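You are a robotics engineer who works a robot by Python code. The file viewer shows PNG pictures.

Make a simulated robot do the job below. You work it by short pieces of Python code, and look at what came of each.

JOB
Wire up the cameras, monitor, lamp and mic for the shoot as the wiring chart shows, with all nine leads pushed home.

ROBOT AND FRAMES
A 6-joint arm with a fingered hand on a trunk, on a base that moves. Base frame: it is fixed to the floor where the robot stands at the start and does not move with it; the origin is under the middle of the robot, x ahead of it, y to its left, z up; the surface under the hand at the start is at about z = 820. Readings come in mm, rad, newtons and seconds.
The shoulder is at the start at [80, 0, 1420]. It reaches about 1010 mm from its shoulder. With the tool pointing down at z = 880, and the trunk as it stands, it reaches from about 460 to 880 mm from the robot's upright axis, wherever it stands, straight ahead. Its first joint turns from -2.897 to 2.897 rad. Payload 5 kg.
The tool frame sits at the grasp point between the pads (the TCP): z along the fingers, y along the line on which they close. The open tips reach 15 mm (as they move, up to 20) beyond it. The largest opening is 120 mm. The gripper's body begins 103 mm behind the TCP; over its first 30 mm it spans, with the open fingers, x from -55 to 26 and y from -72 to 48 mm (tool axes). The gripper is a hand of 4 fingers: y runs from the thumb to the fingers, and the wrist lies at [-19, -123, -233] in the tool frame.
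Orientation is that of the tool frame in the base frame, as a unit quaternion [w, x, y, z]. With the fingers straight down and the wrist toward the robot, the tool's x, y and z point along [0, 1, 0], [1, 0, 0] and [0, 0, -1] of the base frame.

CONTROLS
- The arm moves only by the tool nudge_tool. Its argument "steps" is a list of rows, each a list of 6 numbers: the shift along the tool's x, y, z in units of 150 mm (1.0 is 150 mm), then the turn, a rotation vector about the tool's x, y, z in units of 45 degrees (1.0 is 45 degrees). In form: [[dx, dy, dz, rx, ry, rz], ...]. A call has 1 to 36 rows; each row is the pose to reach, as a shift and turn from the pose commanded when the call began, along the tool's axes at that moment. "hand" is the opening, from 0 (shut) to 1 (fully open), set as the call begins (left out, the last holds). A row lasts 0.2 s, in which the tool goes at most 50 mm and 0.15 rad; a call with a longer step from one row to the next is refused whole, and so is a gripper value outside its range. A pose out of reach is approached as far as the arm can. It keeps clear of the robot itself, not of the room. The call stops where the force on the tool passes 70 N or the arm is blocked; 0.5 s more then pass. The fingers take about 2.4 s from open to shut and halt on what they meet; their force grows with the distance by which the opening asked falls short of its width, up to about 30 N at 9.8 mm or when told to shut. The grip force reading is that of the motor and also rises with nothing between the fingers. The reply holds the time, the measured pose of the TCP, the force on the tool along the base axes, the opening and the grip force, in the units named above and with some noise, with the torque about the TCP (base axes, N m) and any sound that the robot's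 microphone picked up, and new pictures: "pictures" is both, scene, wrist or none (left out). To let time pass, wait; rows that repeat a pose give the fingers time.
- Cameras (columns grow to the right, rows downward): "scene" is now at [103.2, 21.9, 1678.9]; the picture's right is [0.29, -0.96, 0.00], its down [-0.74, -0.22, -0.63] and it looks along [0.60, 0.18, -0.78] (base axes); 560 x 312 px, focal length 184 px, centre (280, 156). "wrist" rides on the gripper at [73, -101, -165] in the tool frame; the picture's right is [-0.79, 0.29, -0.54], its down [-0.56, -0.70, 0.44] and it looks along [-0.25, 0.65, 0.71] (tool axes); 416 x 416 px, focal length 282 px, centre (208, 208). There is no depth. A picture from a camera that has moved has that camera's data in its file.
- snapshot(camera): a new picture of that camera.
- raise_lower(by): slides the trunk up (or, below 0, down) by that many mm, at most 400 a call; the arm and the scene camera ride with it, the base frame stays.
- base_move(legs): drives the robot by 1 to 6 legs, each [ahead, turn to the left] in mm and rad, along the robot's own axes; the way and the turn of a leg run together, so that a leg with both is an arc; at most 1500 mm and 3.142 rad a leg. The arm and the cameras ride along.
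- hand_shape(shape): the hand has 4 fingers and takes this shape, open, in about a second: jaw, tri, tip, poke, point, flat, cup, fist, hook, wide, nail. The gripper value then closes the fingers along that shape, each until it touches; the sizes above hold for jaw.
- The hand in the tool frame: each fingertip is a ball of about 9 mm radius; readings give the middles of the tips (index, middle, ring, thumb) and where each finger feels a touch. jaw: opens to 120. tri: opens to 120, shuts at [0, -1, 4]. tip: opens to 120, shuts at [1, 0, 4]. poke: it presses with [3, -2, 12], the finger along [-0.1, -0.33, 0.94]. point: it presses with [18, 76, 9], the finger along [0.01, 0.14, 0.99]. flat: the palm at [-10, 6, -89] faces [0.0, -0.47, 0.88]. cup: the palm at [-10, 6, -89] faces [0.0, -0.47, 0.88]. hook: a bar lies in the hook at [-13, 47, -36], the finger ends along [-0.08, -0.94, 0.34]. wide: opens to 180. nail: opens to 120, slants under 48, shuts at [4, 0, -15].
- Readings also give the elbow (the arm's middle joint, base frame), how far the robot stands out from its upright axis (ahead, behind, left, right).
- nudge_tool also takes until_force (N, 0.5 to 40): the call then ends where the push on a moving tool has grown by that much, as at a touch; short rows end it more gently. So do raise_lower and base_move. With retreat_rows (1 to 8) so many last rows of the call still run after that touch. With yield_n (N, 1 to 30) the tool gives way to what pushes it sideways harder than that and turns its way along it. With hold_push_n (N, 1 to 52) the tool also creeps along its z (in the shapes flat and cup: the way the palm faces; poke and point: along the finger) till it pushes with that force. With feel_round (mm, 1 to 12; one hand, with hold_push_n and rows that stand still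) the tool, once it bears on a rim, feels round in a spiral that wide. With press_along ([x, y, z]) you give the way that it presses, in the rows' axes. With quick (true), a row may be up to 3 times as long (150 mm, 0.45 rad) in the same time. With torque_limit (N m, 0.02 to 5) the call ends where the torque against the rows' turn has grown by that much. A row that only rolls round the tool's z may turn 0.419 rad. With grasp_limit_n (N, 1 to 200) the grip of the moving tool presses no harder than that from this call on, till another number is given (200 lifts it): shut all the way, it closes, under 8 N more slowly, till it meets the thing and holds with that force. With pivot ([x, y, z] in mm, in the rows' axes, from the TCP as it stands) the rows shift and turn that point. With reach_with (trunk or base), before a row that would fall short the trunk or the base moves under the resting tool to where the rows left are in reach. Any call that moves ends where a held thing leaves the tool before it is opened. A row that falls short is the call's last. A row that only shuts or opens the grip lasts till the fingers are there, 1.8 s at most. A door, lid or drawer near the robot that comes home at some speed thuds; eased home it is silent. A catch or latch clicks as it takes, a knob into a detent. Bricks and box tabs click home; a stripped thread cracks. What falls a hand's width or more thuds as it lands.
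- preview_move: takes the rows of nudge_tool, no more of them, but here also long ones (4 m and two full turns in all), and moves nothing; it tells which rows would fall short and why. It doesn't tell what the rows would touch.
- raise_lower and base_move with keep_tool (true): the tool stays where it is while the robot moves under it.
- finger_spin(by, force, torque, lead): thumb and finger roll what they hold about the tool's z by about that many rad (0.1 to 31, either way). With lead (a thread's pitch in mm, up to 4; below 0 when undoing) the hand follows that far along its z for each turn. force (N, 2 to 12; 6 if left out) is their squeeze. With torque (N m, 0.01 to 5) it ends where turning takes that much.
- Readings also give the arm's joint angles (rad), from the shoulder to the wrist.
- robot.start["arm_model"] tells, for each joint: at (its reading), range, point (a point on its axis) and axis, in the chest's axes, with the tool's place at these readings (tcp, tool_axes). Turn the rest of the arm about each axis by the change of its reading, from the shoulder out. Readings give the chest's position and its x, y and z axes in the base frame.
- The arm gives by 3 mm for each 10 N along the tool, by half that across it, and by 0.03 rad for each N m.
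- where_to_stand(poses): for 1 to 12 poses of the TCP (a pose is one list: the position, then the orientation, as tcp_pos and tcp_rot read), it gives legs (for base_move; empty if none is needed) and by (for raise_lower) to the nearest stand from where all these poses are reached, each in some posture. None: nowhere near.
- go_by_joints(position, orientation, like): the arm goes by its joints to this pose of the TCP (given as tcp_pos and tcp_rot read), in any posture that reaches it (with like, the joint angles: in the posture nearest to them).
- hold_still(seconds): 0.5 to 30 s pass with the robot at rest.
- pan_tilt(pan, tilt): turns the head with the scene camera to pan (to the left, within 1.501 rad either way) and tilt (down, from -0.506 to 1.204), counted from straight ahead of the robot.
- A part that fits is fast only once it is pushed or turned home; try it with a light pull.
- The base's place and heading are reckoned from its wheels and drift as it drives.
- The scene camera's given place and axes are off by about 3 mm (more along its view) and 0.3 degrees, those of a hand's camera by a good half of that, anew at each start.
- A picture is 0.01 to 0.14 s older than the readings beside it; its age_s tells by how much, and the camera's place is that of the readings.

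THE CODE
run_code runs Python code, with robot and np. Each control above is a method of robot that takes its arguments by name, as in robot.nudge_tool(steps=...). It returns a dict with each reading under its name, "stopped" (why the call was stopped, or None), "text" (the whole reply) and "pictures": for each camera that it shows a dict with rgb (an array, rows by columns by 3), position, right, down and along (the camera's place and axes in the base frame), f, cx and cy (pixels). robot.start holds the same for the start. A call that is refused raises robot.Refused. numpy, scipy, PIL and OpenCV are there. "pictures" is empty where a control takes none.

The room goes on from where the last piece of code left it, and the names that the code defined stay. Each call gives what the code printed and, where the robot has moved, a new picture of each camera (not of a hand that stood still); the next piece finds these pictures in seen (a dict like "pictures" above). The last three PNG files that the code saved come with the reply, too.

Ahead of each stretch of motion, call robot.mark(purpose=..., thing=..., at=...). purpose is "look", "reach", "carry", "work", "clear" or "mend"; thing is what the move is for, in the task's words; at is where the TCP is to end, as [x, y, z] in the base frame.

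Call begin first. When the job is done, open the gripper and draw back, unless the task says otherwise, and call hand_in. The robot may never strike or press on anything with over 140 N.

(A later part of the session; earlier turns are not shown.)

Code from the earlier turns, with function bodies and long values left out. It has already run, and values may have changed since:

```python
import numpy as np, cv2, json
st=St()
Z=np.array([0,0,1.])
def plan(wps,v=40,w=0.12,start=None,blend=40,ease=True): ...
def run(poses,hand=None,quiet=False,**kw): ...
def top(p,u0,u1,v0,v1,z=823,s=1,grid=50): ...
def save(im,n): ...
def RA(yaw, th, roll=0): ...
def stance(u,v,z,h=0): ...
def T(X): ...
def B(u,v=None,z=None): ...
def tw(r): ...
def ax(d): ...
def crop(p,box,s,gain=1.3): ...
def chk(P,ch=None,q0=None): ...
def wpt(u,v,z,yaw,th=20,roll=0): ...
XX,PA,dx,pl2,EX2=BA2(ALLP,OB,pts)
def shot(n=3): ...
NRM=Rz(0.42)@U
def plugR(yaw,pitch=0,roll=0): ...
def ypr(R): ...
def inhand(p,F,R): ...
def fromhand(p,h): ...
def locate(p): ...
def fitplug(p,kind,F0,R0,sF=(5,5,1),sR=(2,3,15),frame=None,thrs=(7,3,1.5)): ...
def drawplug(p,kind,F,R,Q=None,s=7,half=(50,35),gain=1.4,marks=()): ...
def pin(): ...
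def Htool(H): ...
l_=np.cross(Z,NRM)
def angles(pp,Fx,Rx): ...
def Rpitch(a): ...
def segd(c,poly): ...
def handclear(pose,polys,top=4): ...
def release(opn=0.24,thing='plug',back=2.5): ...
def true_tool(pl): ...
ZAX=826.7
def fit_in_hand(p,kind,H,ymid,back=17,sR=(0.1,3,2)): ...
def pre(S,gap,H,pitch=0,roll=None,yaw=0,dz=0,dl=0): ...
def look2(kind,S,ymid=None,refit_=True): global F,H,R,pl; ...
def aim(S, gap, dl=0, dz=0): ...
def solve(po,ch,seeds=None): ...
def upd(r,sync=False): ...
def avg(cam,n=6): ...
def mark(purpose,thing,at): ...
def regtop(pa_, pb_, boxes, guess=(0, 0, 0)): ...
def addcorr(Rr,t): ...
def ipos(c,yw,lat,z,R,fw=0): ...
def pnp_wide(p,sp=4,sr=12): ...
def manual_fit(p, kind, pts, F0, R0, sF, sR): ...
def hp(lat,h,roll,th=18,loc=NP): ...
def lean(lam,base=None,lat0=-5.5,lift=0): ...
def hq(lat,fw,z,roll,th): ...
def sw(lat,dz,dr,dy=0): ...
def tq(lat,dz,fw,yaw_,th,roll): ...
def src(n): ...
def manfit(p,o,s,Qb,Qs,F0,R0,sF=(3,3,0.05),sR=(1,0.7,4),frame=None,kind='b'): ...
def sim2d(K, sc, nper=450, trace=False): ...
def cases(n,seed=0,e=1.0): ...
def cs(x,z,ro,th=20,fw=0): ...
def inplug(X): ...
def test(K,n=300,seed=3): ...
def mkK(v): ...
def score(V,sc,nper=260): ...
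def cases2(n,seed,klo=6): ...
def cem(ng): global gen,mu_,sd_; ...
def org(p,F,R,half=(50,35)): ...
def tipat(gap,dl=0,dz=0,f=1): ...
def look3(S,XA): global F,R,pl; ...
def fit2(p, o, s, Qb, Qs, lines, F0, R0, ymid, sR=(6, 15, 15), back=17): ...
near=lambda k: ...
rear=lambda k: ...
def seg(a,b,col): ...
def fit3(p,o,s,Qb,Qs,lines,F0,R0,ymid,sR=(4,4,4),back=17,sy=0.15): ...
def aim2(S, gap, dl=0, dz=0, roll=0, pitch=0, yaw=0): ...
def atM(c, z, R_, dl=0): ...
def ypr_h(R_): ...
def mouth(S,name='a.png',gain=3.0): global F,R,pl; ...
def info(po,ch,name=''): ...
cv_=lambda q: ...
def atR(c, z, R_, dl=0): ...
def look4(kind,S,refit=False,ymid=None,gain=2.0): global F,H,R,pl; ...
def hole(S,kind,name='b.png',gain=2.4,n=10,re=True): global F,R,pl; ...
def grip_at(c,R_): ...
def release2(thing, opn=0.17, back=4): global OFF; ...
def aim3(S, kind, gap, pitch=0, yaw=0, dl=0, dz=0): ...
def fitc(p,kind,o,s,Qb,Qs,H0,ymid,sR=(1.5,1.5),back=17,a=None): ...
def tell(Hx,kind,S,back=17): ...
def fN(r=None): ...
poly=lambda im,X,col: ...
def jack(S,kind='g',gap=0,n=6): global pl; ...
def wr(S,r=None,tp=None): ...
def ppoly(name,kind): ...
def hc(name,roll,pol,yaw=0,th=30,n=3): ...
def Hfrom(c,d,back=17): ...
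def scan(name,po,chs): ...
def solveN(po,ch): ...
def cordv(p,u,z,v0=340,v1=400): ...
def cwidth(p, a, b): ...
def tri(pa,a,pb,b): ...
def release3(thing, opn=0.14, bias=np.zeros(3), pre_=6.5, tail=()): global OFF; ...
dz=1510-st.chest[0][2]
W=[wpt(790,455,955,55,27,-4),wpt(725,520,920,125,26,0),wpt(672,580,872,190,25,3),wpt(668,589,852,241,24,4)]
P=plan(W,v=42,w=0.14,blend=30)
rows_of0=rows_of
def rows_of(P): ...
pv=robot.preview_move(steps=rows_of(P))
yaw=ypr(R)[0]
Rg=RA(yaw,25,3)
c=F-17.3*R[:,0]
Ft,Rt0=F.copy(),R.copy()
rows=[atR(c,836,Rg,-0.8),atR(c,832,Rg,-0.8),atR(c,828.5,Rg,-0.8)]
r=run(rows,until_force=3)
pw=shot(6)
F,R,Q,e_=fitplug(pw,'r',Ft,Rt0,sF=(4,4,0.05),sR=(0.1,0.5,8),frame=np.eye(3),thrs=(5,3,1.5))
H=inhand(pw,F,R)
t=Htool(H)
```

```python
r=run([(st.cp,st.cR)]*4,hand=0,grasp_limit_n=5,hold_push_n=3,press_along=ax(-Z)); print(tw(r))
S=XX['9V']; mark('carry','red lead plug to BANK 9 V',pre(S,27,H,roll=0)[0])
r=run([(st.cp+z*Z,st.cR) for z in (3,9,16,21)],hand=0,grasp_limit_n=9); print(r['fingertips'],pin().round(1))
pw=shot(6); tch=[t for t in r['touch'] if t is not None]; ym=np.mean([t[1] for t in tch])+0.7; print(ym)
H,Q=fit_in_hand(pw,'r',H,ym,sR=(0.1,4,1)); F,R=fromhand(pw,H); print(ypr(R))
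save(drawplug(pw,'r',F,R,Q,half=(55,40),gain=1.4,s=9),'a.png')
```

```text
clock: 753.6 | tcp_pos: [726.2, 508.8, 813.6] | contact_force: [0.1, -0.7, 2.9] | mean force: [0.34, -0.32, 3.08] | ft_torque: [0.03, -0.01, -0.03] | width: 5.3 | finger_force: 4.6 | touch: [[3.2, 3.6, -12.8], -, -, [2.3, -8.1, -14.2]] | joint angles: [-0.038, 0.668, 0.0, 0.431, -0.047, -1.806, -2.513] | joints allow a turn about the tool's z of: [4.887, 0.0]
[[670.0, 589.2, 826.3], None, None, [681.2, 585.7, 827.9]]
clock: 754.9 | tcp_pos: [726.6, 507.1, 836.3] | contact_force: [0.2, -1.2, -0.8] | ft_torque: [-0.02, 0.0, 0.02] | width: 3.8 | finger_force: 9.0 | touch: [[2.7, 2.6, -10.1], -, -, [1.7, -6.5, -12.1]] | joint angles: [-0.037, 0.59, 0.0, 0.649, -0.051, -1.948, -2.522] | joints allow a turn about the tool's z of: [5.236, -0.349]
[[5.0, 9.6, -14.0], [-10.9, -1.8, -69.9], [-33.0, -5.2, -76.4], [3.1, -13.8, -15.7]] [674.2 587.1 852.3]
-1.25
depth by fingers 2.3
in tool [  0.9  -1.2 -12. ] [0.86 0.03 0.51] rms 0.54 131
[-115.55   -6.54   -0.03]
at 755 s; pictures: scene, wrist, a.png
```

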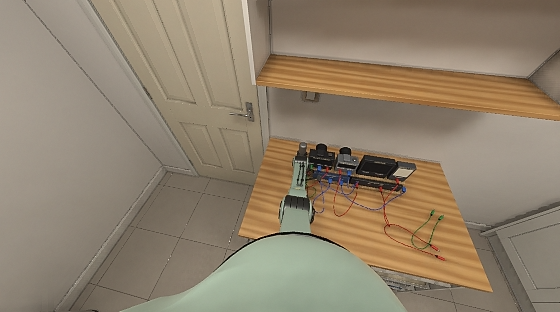

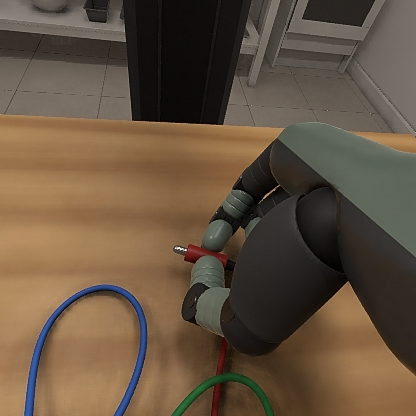

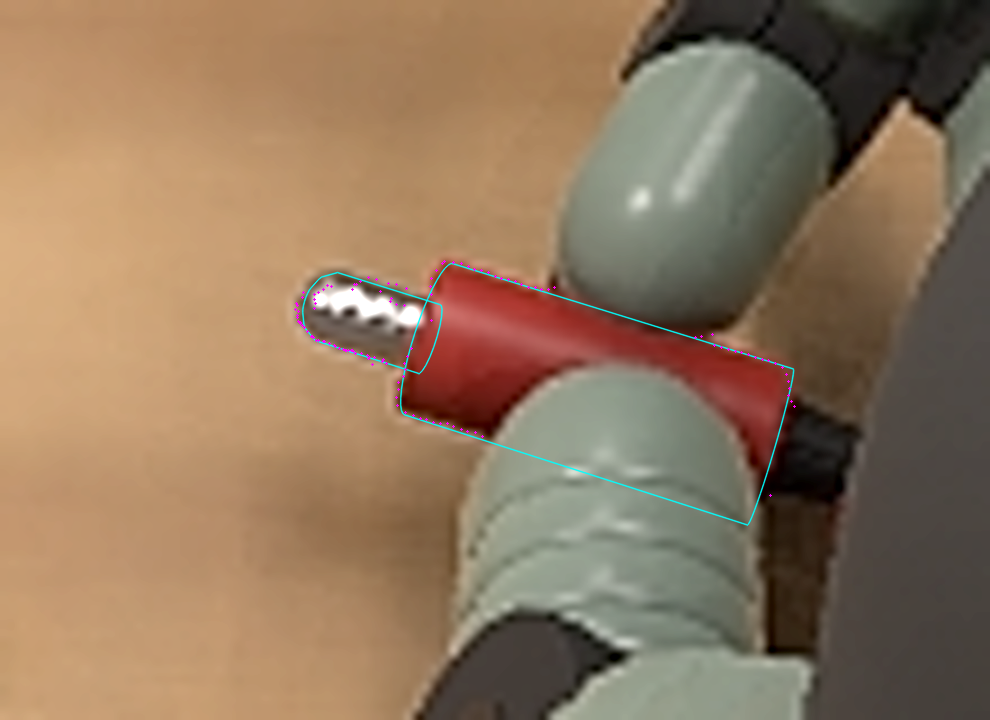

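```python
W=[wpt(672,562,872,192,25,3),wpt(682,485,908,122,27,0),wpt(695,390,915,58,29,0),wpt(745,300,900,6,31,0)]
P=plan(W,v=36,w=0.13,blend=30); chk(P); pv=robot.preview_move(steps=rows_of(P)); print(len(P),pv['text'].split('\n')[0][:300])
if pv['text'].startswith('every'):
    r=run(P); print(r['fingertips'])
    pw=shot(6); save(crop(pw,(0,0,416,416),2.2,1.4),'b.png'); F,R=fromhand(pw,H); save(drawplug(pw,'r',F,R,None,half=(55,40),gain=1.4,s=9),'a.png')
    SC=avg('scene',8); save(top(SC,600,1000,200,700,s=2.4),'c.png')
```

```text
n 34 worst 0.0 qend [0.55, 0.07, 0.0, 1.53, -0.31, -0.83, 1.22] maxstep 0.23
clear [('ring', 'table', 26, 0), ('ringp', 'table', 28, 0), ('wrist', 'mic', 29, 1), ('dip', 'table', 29, 0)]
34 every row is in reach
clock: 762.5 | tcp_pos: [771.9, 216.8, 885.5] | contact_force: [0.1, 0.7, -0.5] | ft_torque: [-0.03, 0.01, 0.02] | width: 3.5 | finger_force: 8.9 | touch: [[2.1, 3.0, -10.4], -, -, [1.3, -6.9, -11.4]] | joint angles: [0.553, 0.065, 0.0, 1.529, -0.312, -0.819, 1.218] | joints allow a turn about the tool's z of: [2.269, -0.524]
[[5.0, 9.6, -14.0], [-10.9, -1.8, -69.9], [-33.0, -5.2, -76.4], [3.1, -13.8, -15.7]]
at 763 s; pictures: scene, wrist, b.png, a.png, c.png
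```

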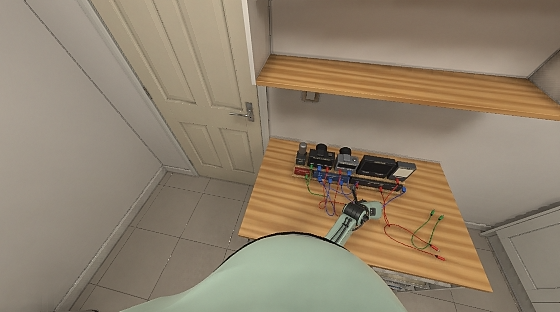

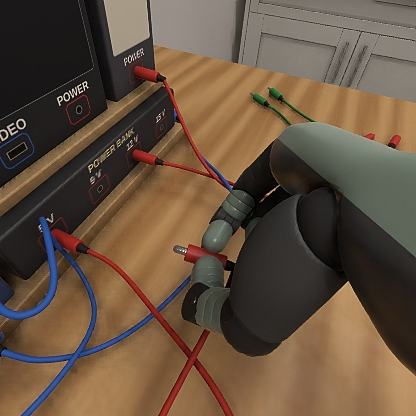

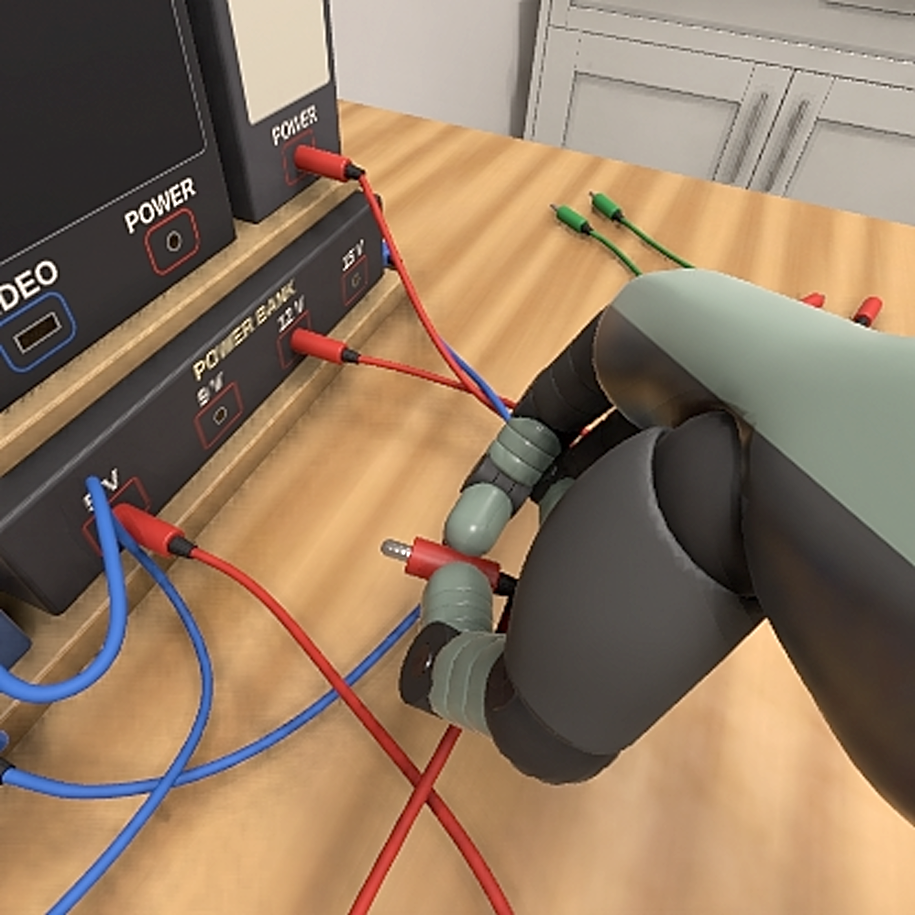

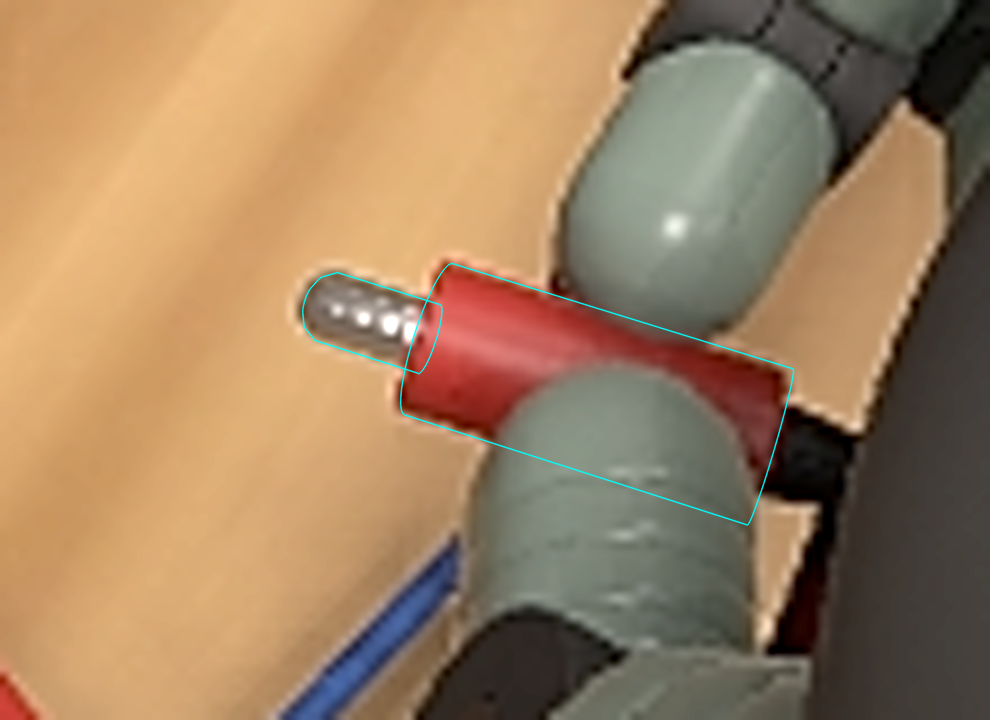

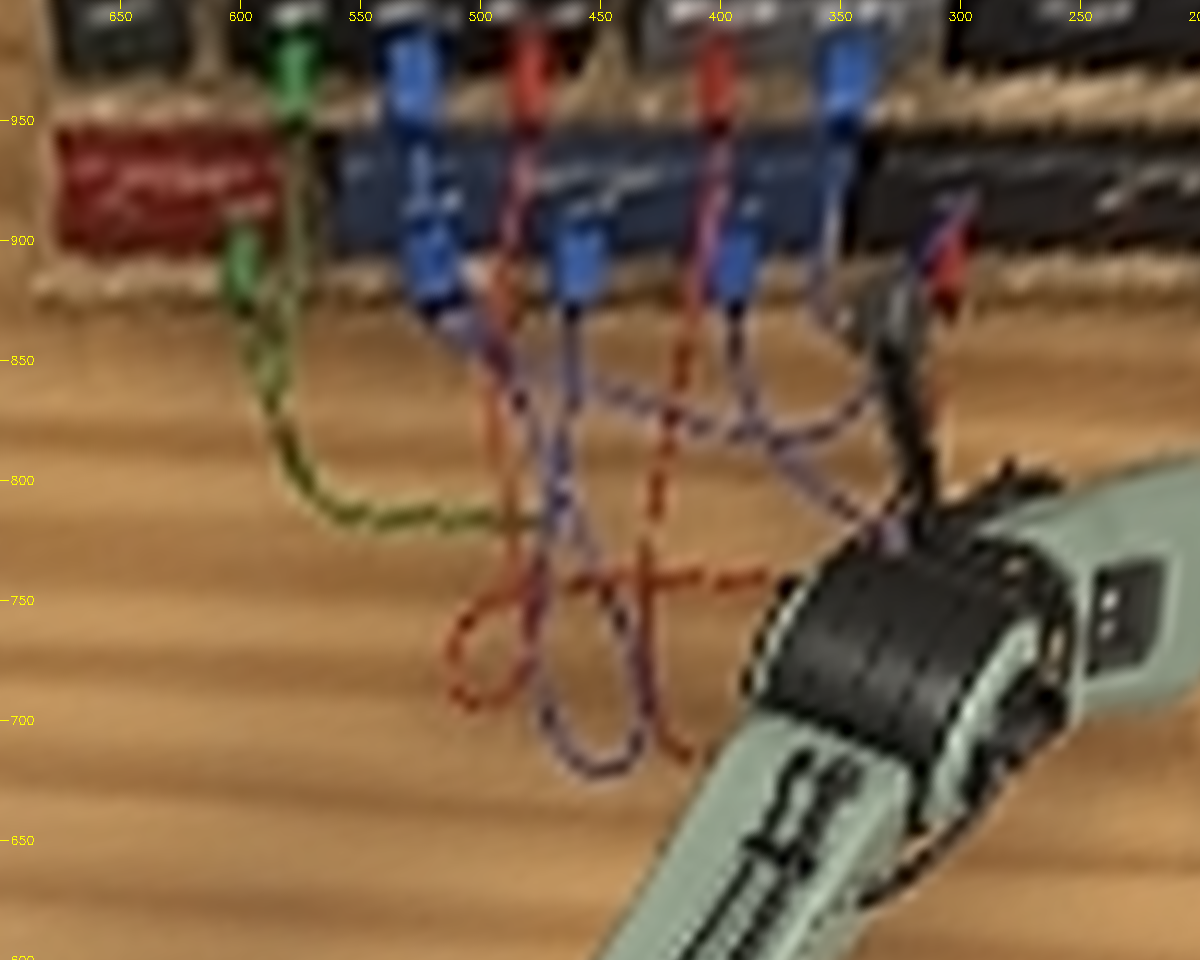

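```python
H,Q=fit_in_hand(pw,'r',H,-1.5,sR=(0.1,3,0.7)); H0=H
polys={**ppoly('5V','r'),**ppoly('12V','r')}
e=pre(S,24,H,roll=2); print(handclear((e[0]+24*NRM,e[1]),polys))
P=plan([wpt(795,255,885,2,31,1),e],v=22,w=0.1,blend=20); qs=chk(P)
r=run(P); print(r['fingertips'])
look4('r',S); o=hole(S,'r',re=False)
```

```text
depth by fingers -0.5
in tool [  1.1  -1.5 -12.1] [0.87 0.03 0.5 ] rms 0.31 103
[(7, 'dip', '12V'), (8, 'dip', 'low'), (10, 'dip', '12Vb'), (10, 'thk', '5V')]
n 7 worst 0.0 qend [0.54, 0.44, 0.0, 0.93, -0.37, -0.7, 1.39] maxstep 0.13
clear [('ring', 'table', 31, 6), ('dip', 'low', 32, 6), ('ringp', 'table', 32, 6), ('dip', 'board', 32, 6)]
clock: 764.5 | tcp_pos: [862.4, 153.4, 848.0] | contact_force: [-0.2, -0.1, 0.0] | ft_torque: [0.03, 0.0, 0.01] | width: 3.5 | finger_force: 9.2 | touch: [[1.9, 3.0, -9.3], -, -, [1.5, -7.2, -13.0]] | joint angles: [0.543, 0.436, 0.0, 0.932, -0.374, -0.7, 1.389] | joints allow a turn about the tool's z of: [0.873, -0.349]
[[5.0, 9.6, -14.0], [-10.9, -1.8, -69.9], [-33.0, -5.2, -76.4], [3.1, -13.8, -15.7]]
pnp n 17 med err 0.24 x [ 0.32 -1.52  0.47  1.81  0.85 -0.79]
plug [858.1 246.3 859.4] [ 0.76 -0.31  1.73] tip to go: along 16.2 left 1.2 up -2.1
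[ 0.76 -0.31  1.73] tip to go: along 16.2 left 1.2 up -2.1
at 764 s; pictures: scene, wrist, a.png, b.png
```

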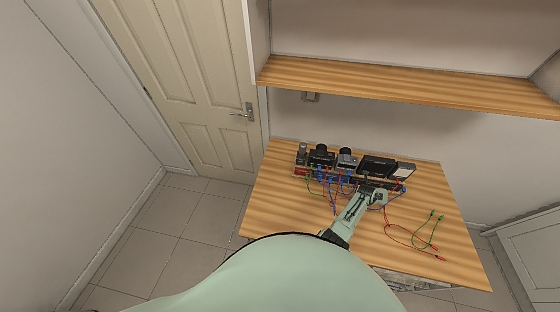

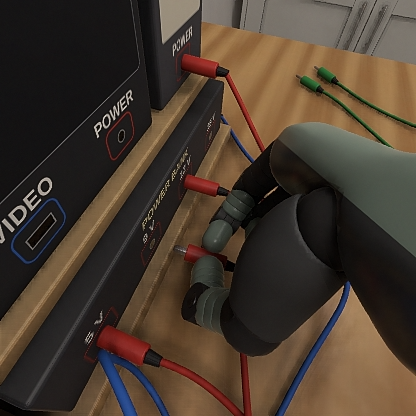

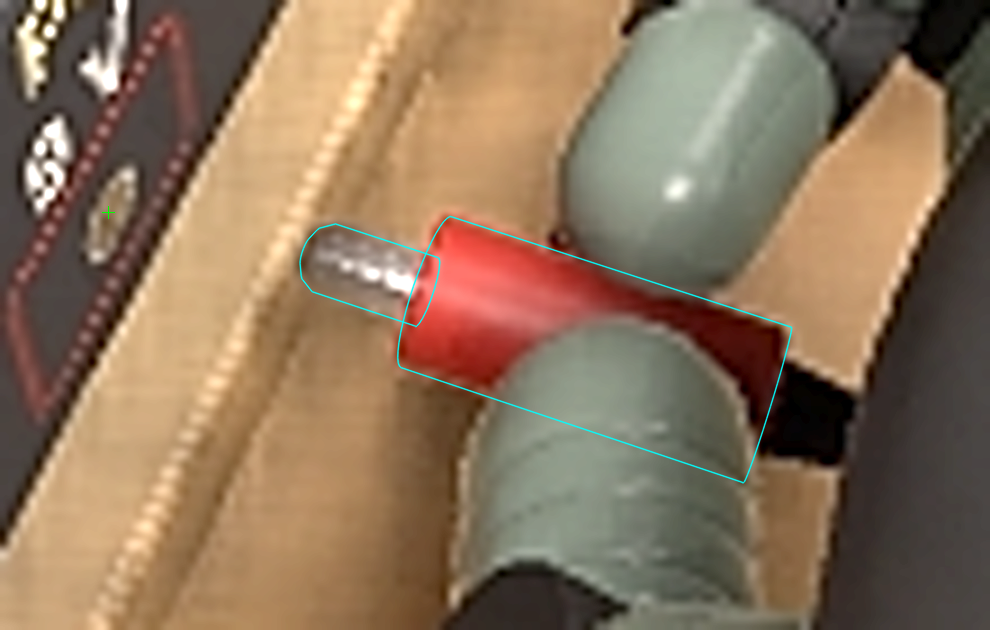

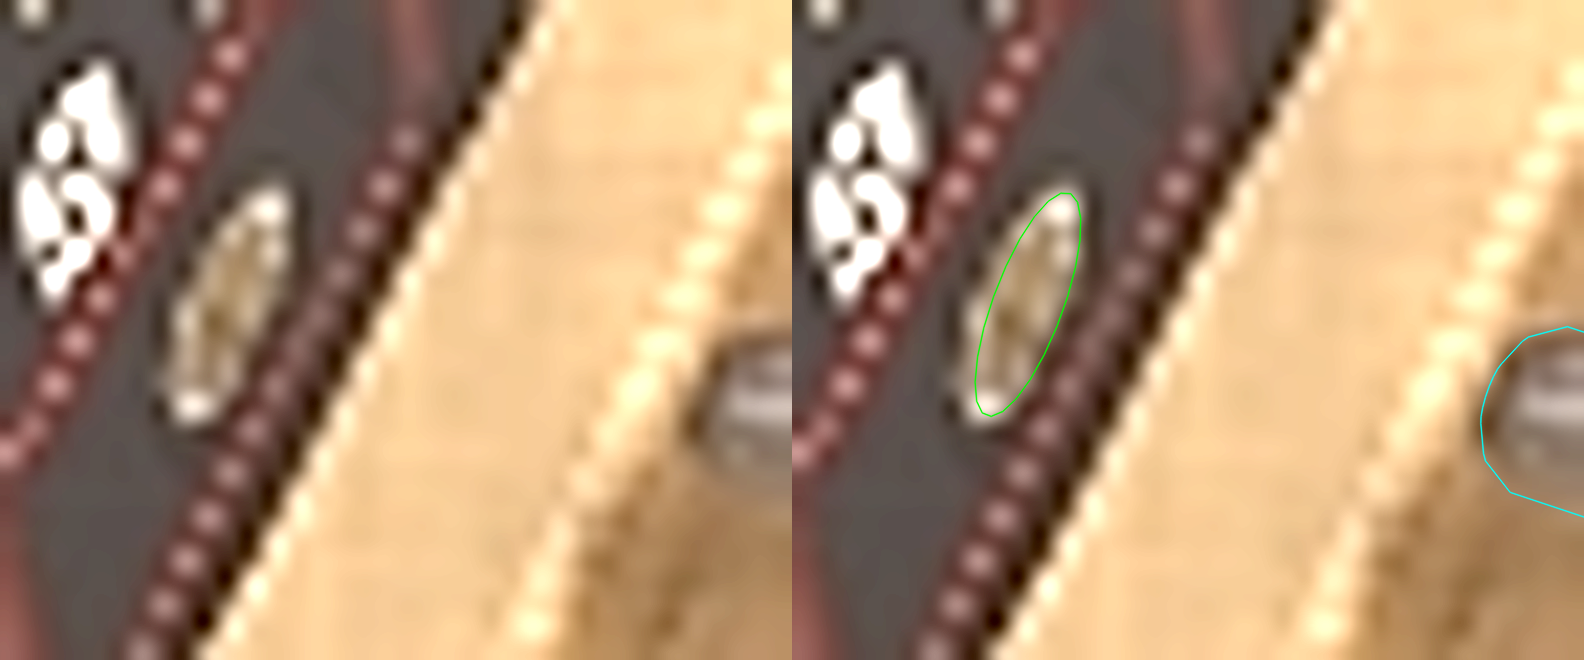

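```python
e=aim3(S,'r',3.2)
P=plan([e],v=7,w=0.06,ease=False); r=run(P)
o=hole(S,'r')
```

```text
clock: 765.3 | tcp_pos: [876.6, 152.6, 847.5] | contact_force: [0.4, 0.3, 0.6] | ft_torque: [0.01, 0.01, -0.06] | width: 3.3 | finger_force: 8.5 | touch: [[1.7, 3.6, -9.3], -, -, [1.4, -7.4, -11.3]] | joint angles: [0.525, 0.475, 0.0, 0.86, -0.408, -0.67, 1.45] | joints allow a turn about the tool's z of: [0.698, -0.349]
pnp n 16 med err 0.32 x [ 0.24 -1.01  0.24  0.97  0.49  0.86]
[0.2  0.15 1.74] tip to go: along 2.9 left -0.9 up -0.1
at 765 s; pictures: scene, wrist, b.png
```

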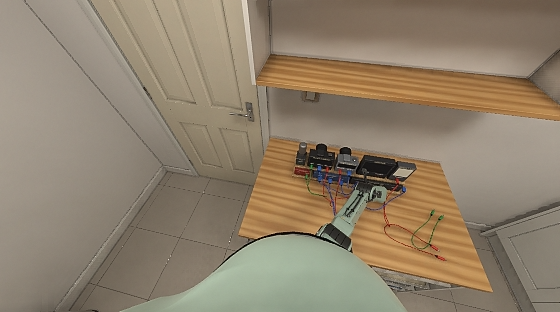

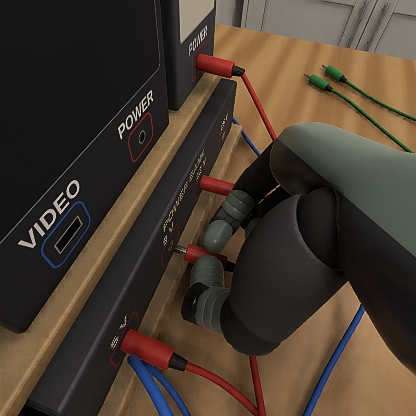

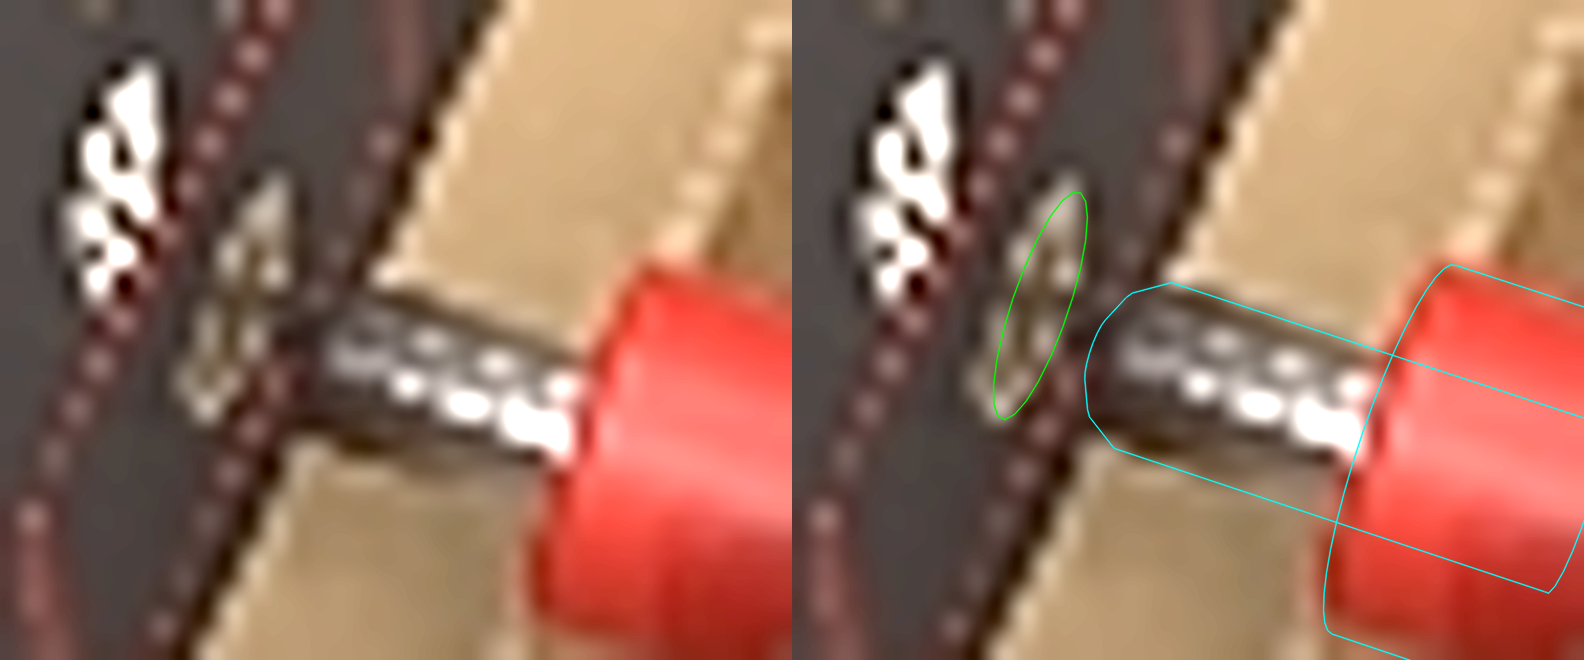

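```python
b0=st.cp-0.45*l_-0.1*Z
mark('work','push the red plug into BANK 9 V',b0+13*NRM)
r=run([(b0+d*NRM,st.cR) for d in (0.9,2.2,3.4,4.6,5.8,7.0,8.0)],until_force=3); print(fN())
o=hole(S,'r')
```

```text
STOPPED stopped in row 7: the force on the tool changed by as much as was asked; the commanded pose now lies on the row's line, as far along as the tool got
clock: 767.2 | tcp_pos: [881.5, 152.6, 846.3] | contact_force: [-0.8, -0.8, 0.6] | ft_torque: [-0.01, -0.03, -0.05] | width: 3.6 | finger_force: 9.2 | touch: [[4.1, 4.6, -7.8], -, -, [2.0, -7.2, -12.1]] | joint angles: [0.52, 0.496, 0.0, 0.819, -0.424, -0.654, 1.471] | joints allow a turn about the tool's z of: [0.698, -0.349] | stopped in row 7: the force on the tool changed by as much as was asked; the commanded pose now lies on the row's line, as far along as the tool got
[-0.7 -0.9  0.6]
pnp n 16 med err 0.31 x [-0.5  -0.99  1.15 -1.32  2.54  1.06]
[0.14 0.13 1.75] tip to go: along -2.5 left -0.4 up 1.5
at 767 s; pictures: scene, wrist, b.png
```

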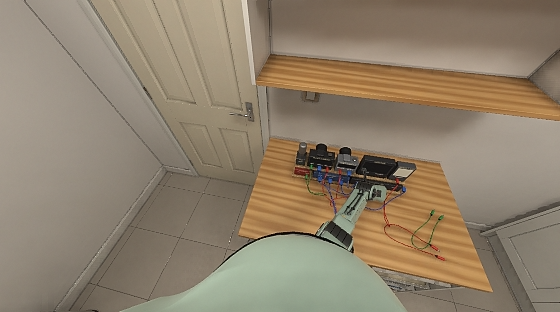

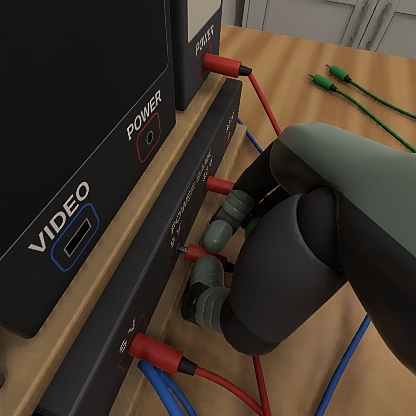

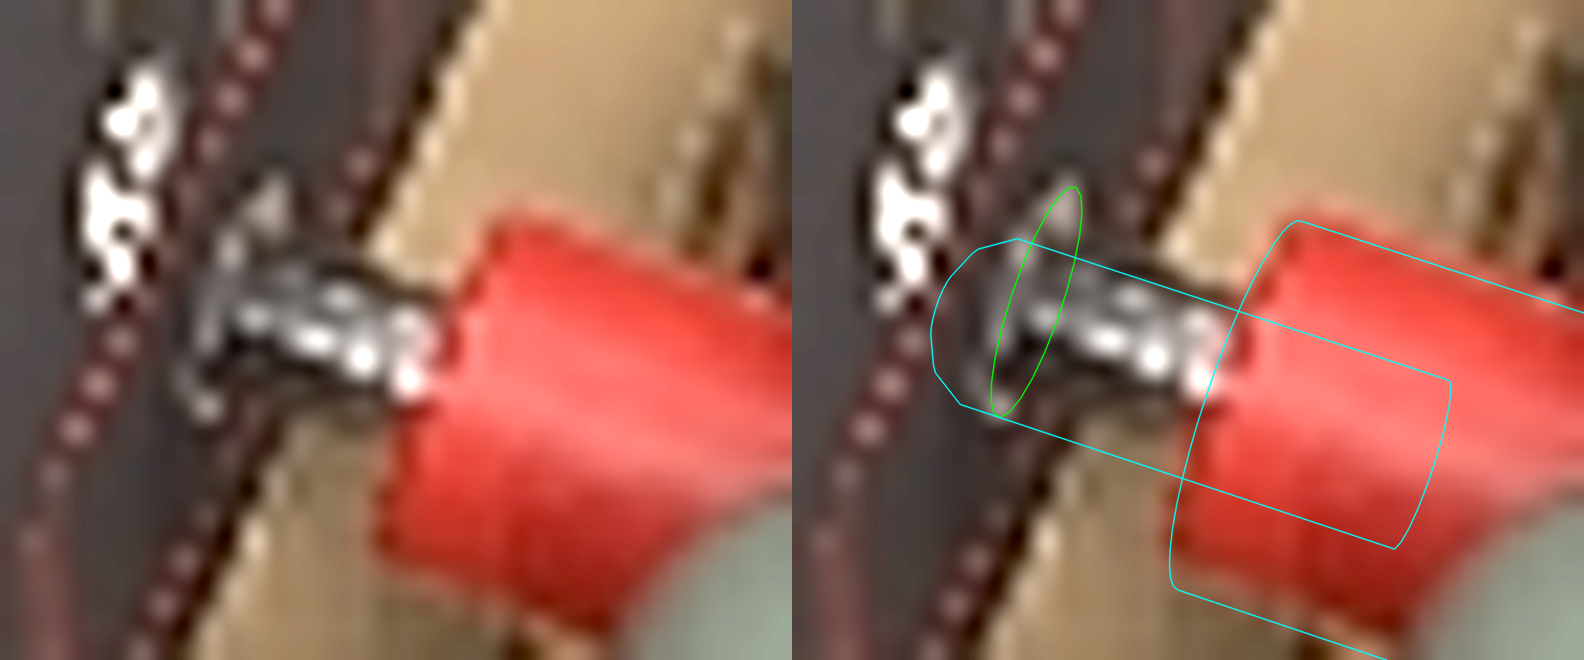

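```python
b0=st.cp.copy(); bias=1.0*l_+4.0*Z
r=run([(b0+a*bias,st.cR) for a in (0.4,0.62,0.76,0.86,0.95,1,1,1,1,1)],hand=0,grasp_limit_n=200,hold_push_n=18,press_along=ax(NRM)); print(r['fingertips'],fN())
jack(S,'r'); print(wr(S))
```

```text
clock: 769.7 | tcp_pos: [894.3, 152.0, 847.1] | contact_force: [-15.4, 0.4, 0.3] | mean force: [-15.21, 1.13, 0.07] | ft_torque: [-0.01, -0.11, -0.11] | width: 3.1 | finger_force: 30.2 | touch: [[2.6, 3.7, -8.1], -, -, [1.2, -6.7, -9.9]] | joint angles: [0.506, 0.545, 0.0, 0.744, -0.454, -0.642, 1.513] | joints allow a turn about the tool's z of: [0.524, -0.349] | heard: snap
[[5.5, 10.3, -14.4], [-10.9, -1.8, -69.9], [-33.3, -6.1, -77.7], [1.0, -12.4, -15.7]] [-15.4  -1.2   0.3]
pnp n 13 med err 0.27 x [ 0.21 -1.83  0.07  0.07  2.21  2.73]
touch [[-9.4, -4.2, -1.8], None, None, [-11.8, 6.1, -0.1]] BM [-12.5   1.3   5.3]
(array([-15.4,  -1.2,   0.3]), array([-10.,  43., -93.]))
at 770 s; pictures: scene, wrist, a.png
```

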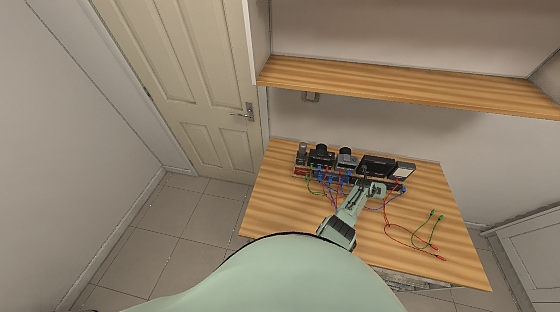

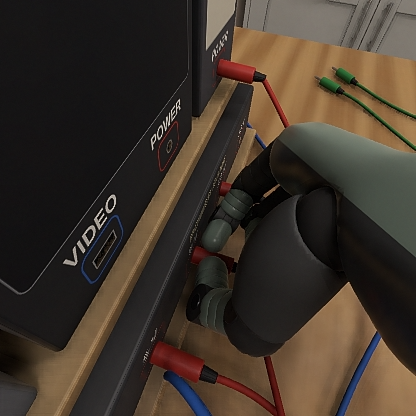

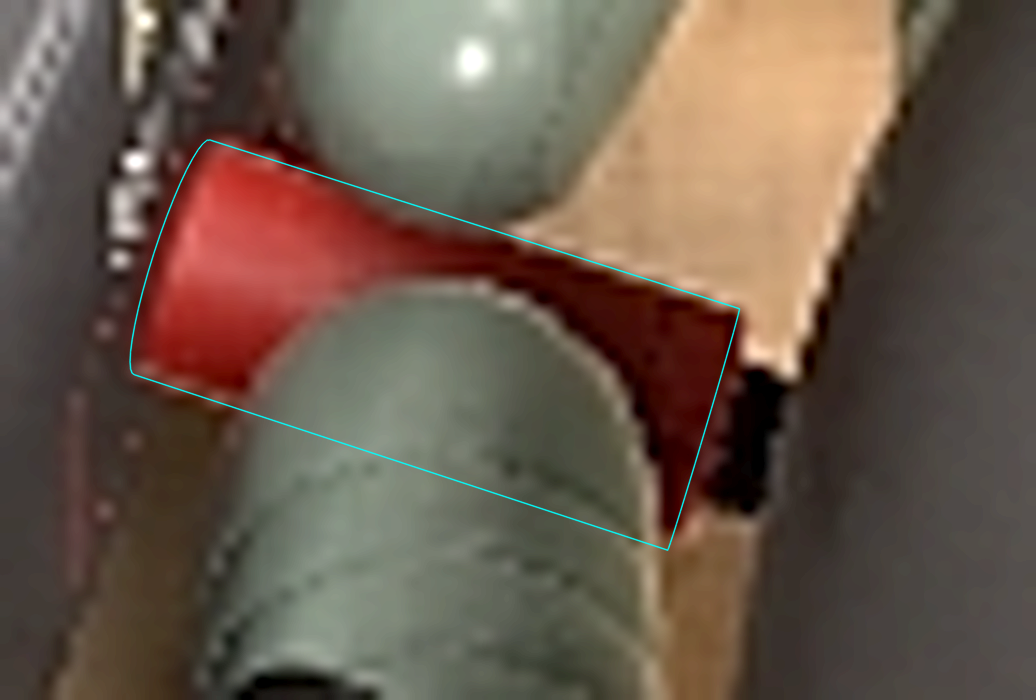

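```python
release3('red plug in BANK 9 V',tail=[-34*NRM+36*Z,-58*NRM+62*Z,-82*NRM+88*Z,-92*NRM+98*Z])
SC=avg('scene',10); save(top(SC,480,1000,-230,720,s=1.6),'c.png')
pl=locate(shot(8)); save(crop(pl,(0,0,416,416),2.4,1.5),'a.png'); save(top(pl,520,980,-230,260,s=2.2,z=824),'b.png'); print(pin())
```

```text
resync [-8.   1.3 -3.6] force [0.0, 0.1, -0.5] None
pnp n 14 med err 0.16 x [-1.27  0.09  0.35 -0.14  3.06 -1.06]
[783.72 245.96 964.73]
at 772 s; pictures: scene, wrist, c.png, a.png, b.png
```

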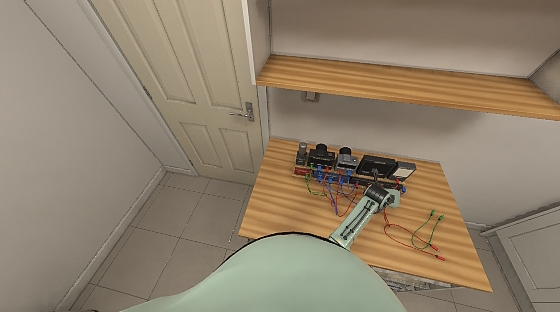

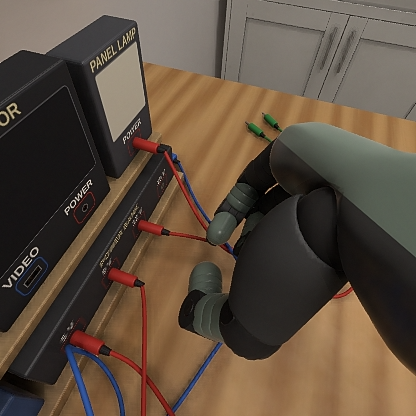

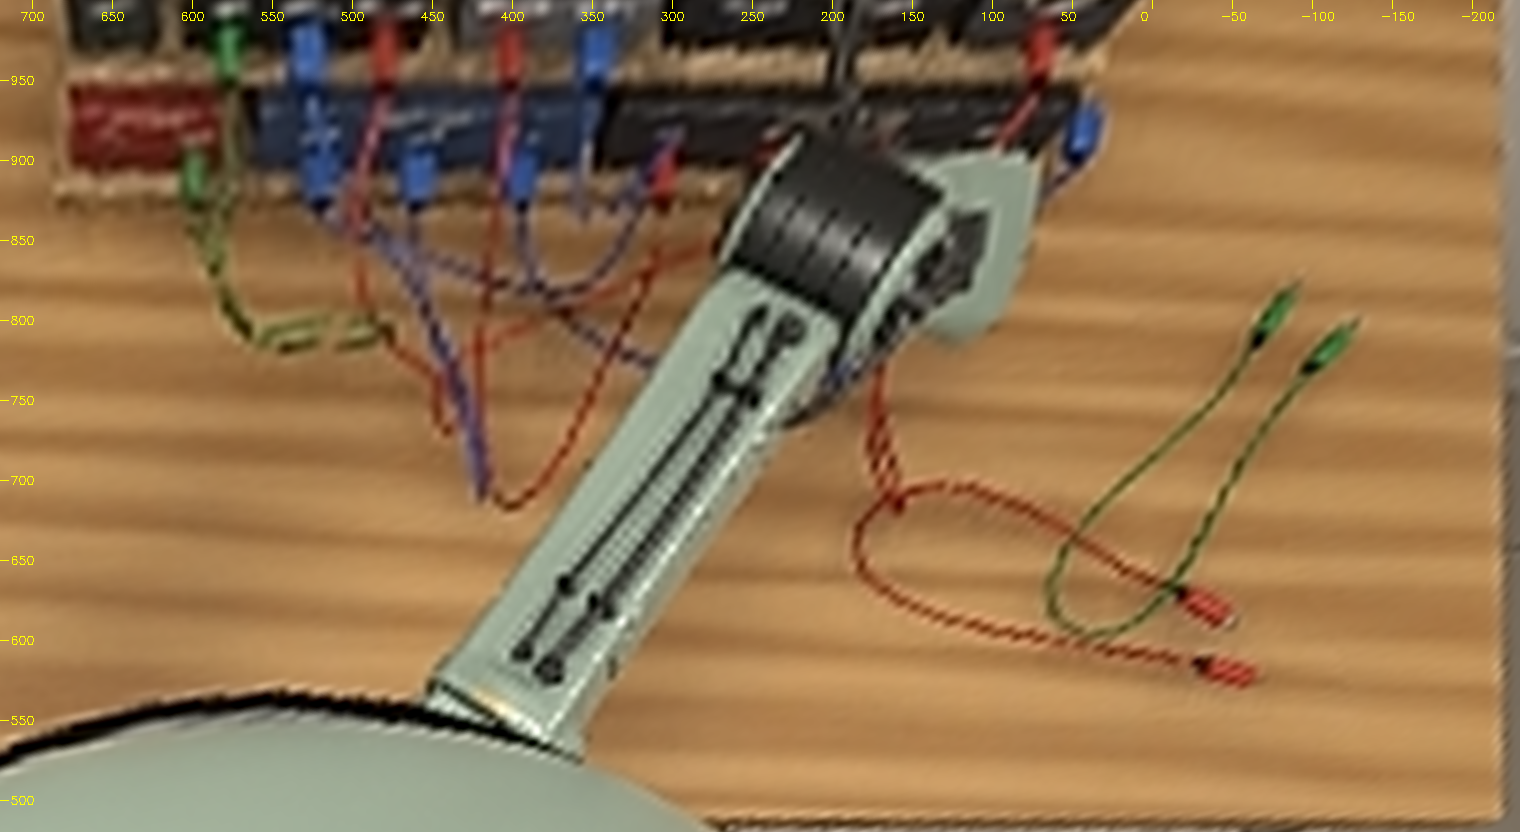

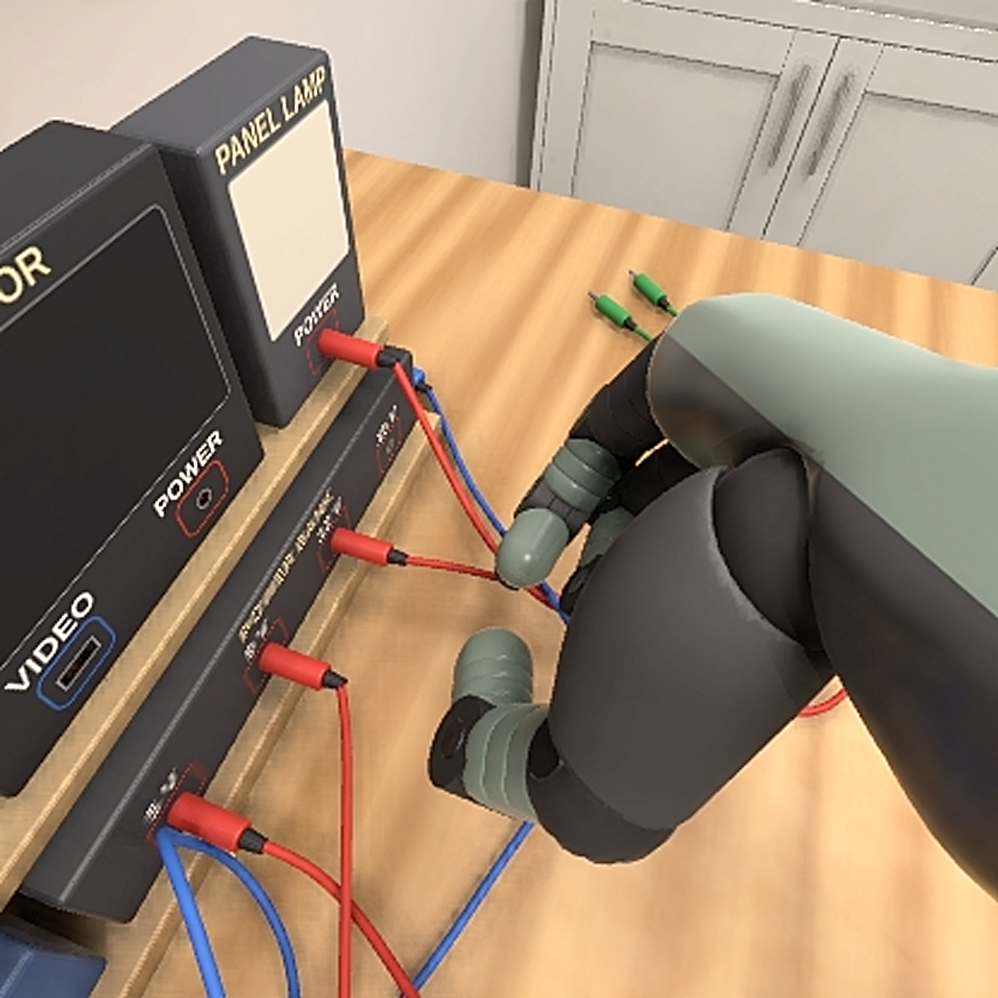

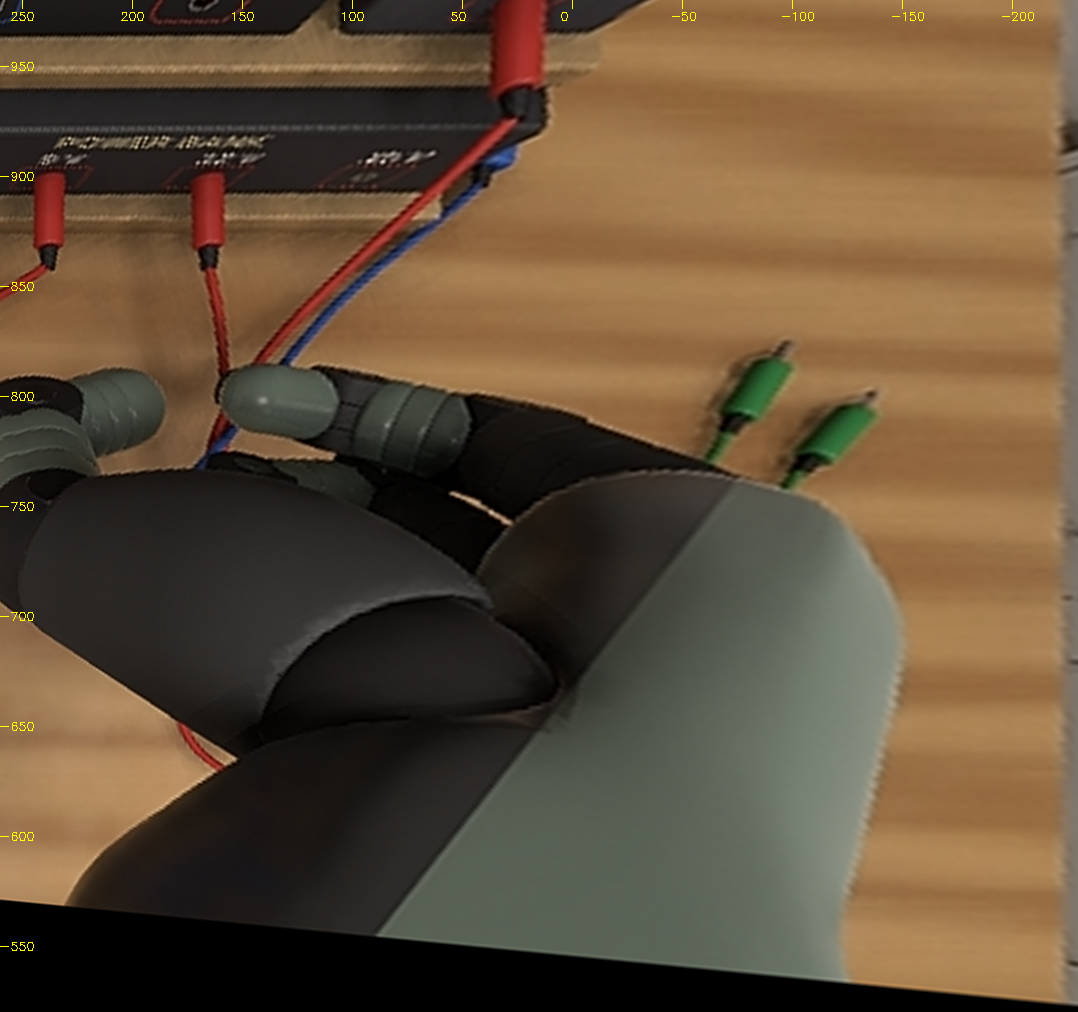

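```python
items=[('g2',wpt(772,-124,831,-42,27)),('b5drag90',wpt(922,38,843,90,20)),('b5drag60',wpt(922,38,843,60,25,10)),('b5pick',wpt(850,0,833,-5,33)),('r8',wpt(580,-45,831,-96,25)),('r7',wpt(622,-32,831,-110,25)),
('15V',wpt(866,120,858,0,30,15)),('monP',wpt(893,221,925,0,30,0)),('monV',wpt(893,291,926,0,35,0)),('pIN',wpt(866,644,858,0,30,-10)),('mic',wpt(890,643,925,0,30,-3))]
for v in (330,400,470):
    print('v',v)
    for nm,po in items: scan('  '+nm,po,[(z,stance(175,v,z)) for z in (1260,1320,1380,1440,1500)])
```

```text
v 330
  g2 1260:[1.35, -1.6, 1.82] 1320:[1.21, -1.48, 1.92] 1380:[1.03, -1.35, 2.04] 1440:[0.76, -1.2, 2.2] 1500:None
  b5drag90 1260:[0.92, -1.38, -0.5] 1320:[0.74, -1.24, -0.61] 1380:[0.3, -1.0, -0.84] 1440:None 1500:None
  b5drag60 1260:[1.15, -1.39, 0.16] 1320:[1.01, -1.24, 0.1] 1380:[0.81, -1.07, 0.01] 1440:[0.42, -0.81, -0.15] 1500:None
  b5pick 1260:[1.63, -1.31, 1.42] 1320:[1.51, -1.17, 1.5] 1380:[1.35, -1.02, 1.59] 1440:[1.15, -0.86, 1.72] 1500:[0.87, -0.69, 1.92]
  r8 1260:None 1320:None 1380:None 1440:[1.08, -1.92, 2.76] 1500:[0.78, -1.74, 2.9]
  r7 1260:None 1320:None 1380:None 1440:None 1500:None
  15V 1260:[1.75, -1.62, 1.44] 1320:[1.65, -1.47, 1.48] 1380:[1.53, -1.32, 1.53] 1440:[1.37, -1.15, 1.58] 1500:[1.17, -0.98, 1.65]
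  monP 1260:[1.78, -1.71, 1.49] 1320:[1.69, -1.59, 1.58] 1380:[1.59, -1.47, 1.68] 1440:[1.45, -1.34, 1.78] 1500:[1.28, -1.21, 1.9]
  monV 1260:[1.79, -1.7, 1.64] 1320:[1.71, -1.59, 1.74] 1380:[1.59, -1.47, 1.85] 1440:[1.45, -1.35, 1.96] 1500:[1.27, -1.22, 2.09]
  pIN 1260:[0.83, -1.83, 2.29] 1320:[0.57, -1.71, 2.47] 1380:None 1440:None 1500:None
  mic 1260:[0.99, -1.89, 2.17] 1320:[0.87, -1.79, 2.29] 1380:[0.66, -1.66, 2.43] 1440:None 1500:None
v 400
  g2 1260:[1.16, -1.48, 1.8] 1320:[1.01, -1.35, 1.91] 1380:[0.78, -1.21, 2.05] 1440:None 1500:None
  b5drag90 1260:[0.47, -1.25, -0.71] 1320:None 1380:None 1440:None 1500:None
  b5drag60 1260:[0.88, -1.3, 0.03] 1320:[0.7, -1.14, -0.06] 1380:None 1440:None 1500:None
  b5pick 1260:[1.52, -1.22, 1.33] 1320:[1.39, -1.07, 1.4] 1380:[1.22, -0.92, 1.49] 1440:[0.99, -0.75, 1.62] 1500:[0.64, -0.55, 1.89]
  r8 1260:None 1320:None 1380:[1.09, -1.95, 2.6] 1440:[0.85, -1.79, 2.73] 1500:[0.3, -1.5, 2.95]
  r7 1260:None 1320:None 1380:[0.64, -1.94, 2.96] 1440:None 1500:None
  15V 1260:[1.67, -1.56, 1.34] 1320:[1.57, -1.41, 1.38] 1380:[1.44, -1.25, 1.41] 1440:[1.27, -1.09, 1.46] 1500:[1.06, -0.9, 1.51]
  monP 1260:[1.77, -1.65, 1.41] 1320:[1.68, -1.52, 1.49] 1380:[1.58, -1.39, 1.58] 1440:[1.44, -1.26, 1.68] 1500:[1.26, -1.12, 1.79]
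  monV 1260:[1.82, -1.64, 1.55] 1320:[1.73, -1.52, 1.64] 1380:[1.62, -1.39, 1.74] 1440:[1.48, -1.26, 1.85] 1500:[1.3, -1.13, 1.98]
  pIN 1260:[1.14, -1.85, 2.12] 1320:[0.98, -1.76, 2.26] 1380:[0.73, -1.64, 2.43] 1440:None 1500:None
  mic 1260:[1.25, -1.9, 2.01] 1320:[1.15, -1.82, 2.13] 1380:[1.01, -1.71, 2.25] 1440:[0.8, -1.59, 2.4] 1500:[0.34, -1.37, 2.64]
v 470
  g2 1260:[0.9, -1.33, 1.81] 1320:[0.68, -1.18, 1.95] 1380:None 1440:None 1500:None
  b5drag90 1260:None 1320:None 1380:None 1440:None 1500:None
  b5drag60 1260:[0.21, -1.02, -0.22] 1320:None 1380:None 1440:None 1500:None
  b5pick 1260:[1.36, -1.13, 1.26] 1320:[1.22, -0.97, 1.32] 1380:[1.03, -0.81, 1.41] 1440:[0.75, -0.61, 1.57] 1500:None
  r8 1260:None 1320:[1.03, -1.94, 2.47] 1380:[0.81, -1.8, 2.61] 1440:[0.33, -1.54, 2.82] 1500:None
  r7 1260:None 1320:[0.46, -1.9, 2.89] 1380:None 1440:None 1500:None
  15V 1260:[1.54, -1.49, 1.25] 1320:[1.44, -1.34, 1.28] 1380:[1.3, -1.18, 1.3] 1440:[1.13, -1.01, 1.34] 1500:[0.88, -0.81, 1.39]
  monP 1260:[1.72, -1.57, 1.33] 1320:[1.64, -1.44, 1.4] 1380:[1.53, -1.31, 1.48] 1440:[1.39, -1.17, 1.57] 1500:[1.21, -1.02, 1.68]
  monV 1260:[1.81, -1.57, 1.46] 1320:[1.72, -1.44, 1.54] 1380:[1.61, -1.31, 1.64] 1440:[1.47, -1.17, 1.74] 1500:[1.29, -1.04, 1.86]
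  pIN 1260:[1.35, -1.83, 1.98] 1320:[1.21, -1.74, 2.12] 1380:[1.02, -1.64, 2.27] 1440:[0.75, -1.51, 2.45] 1500:None
  mic 1260:[1.44, -1.89, 1.88] 1320:[1.35, -1.8, 2.0] 1380:[1.23, -1.7, 2.12] 1440:[1.06, -1.59, 2.25] 1500:[0.81, -1.45, 2.4]
at 772 s; pictures: none, as the robot has not moved
```

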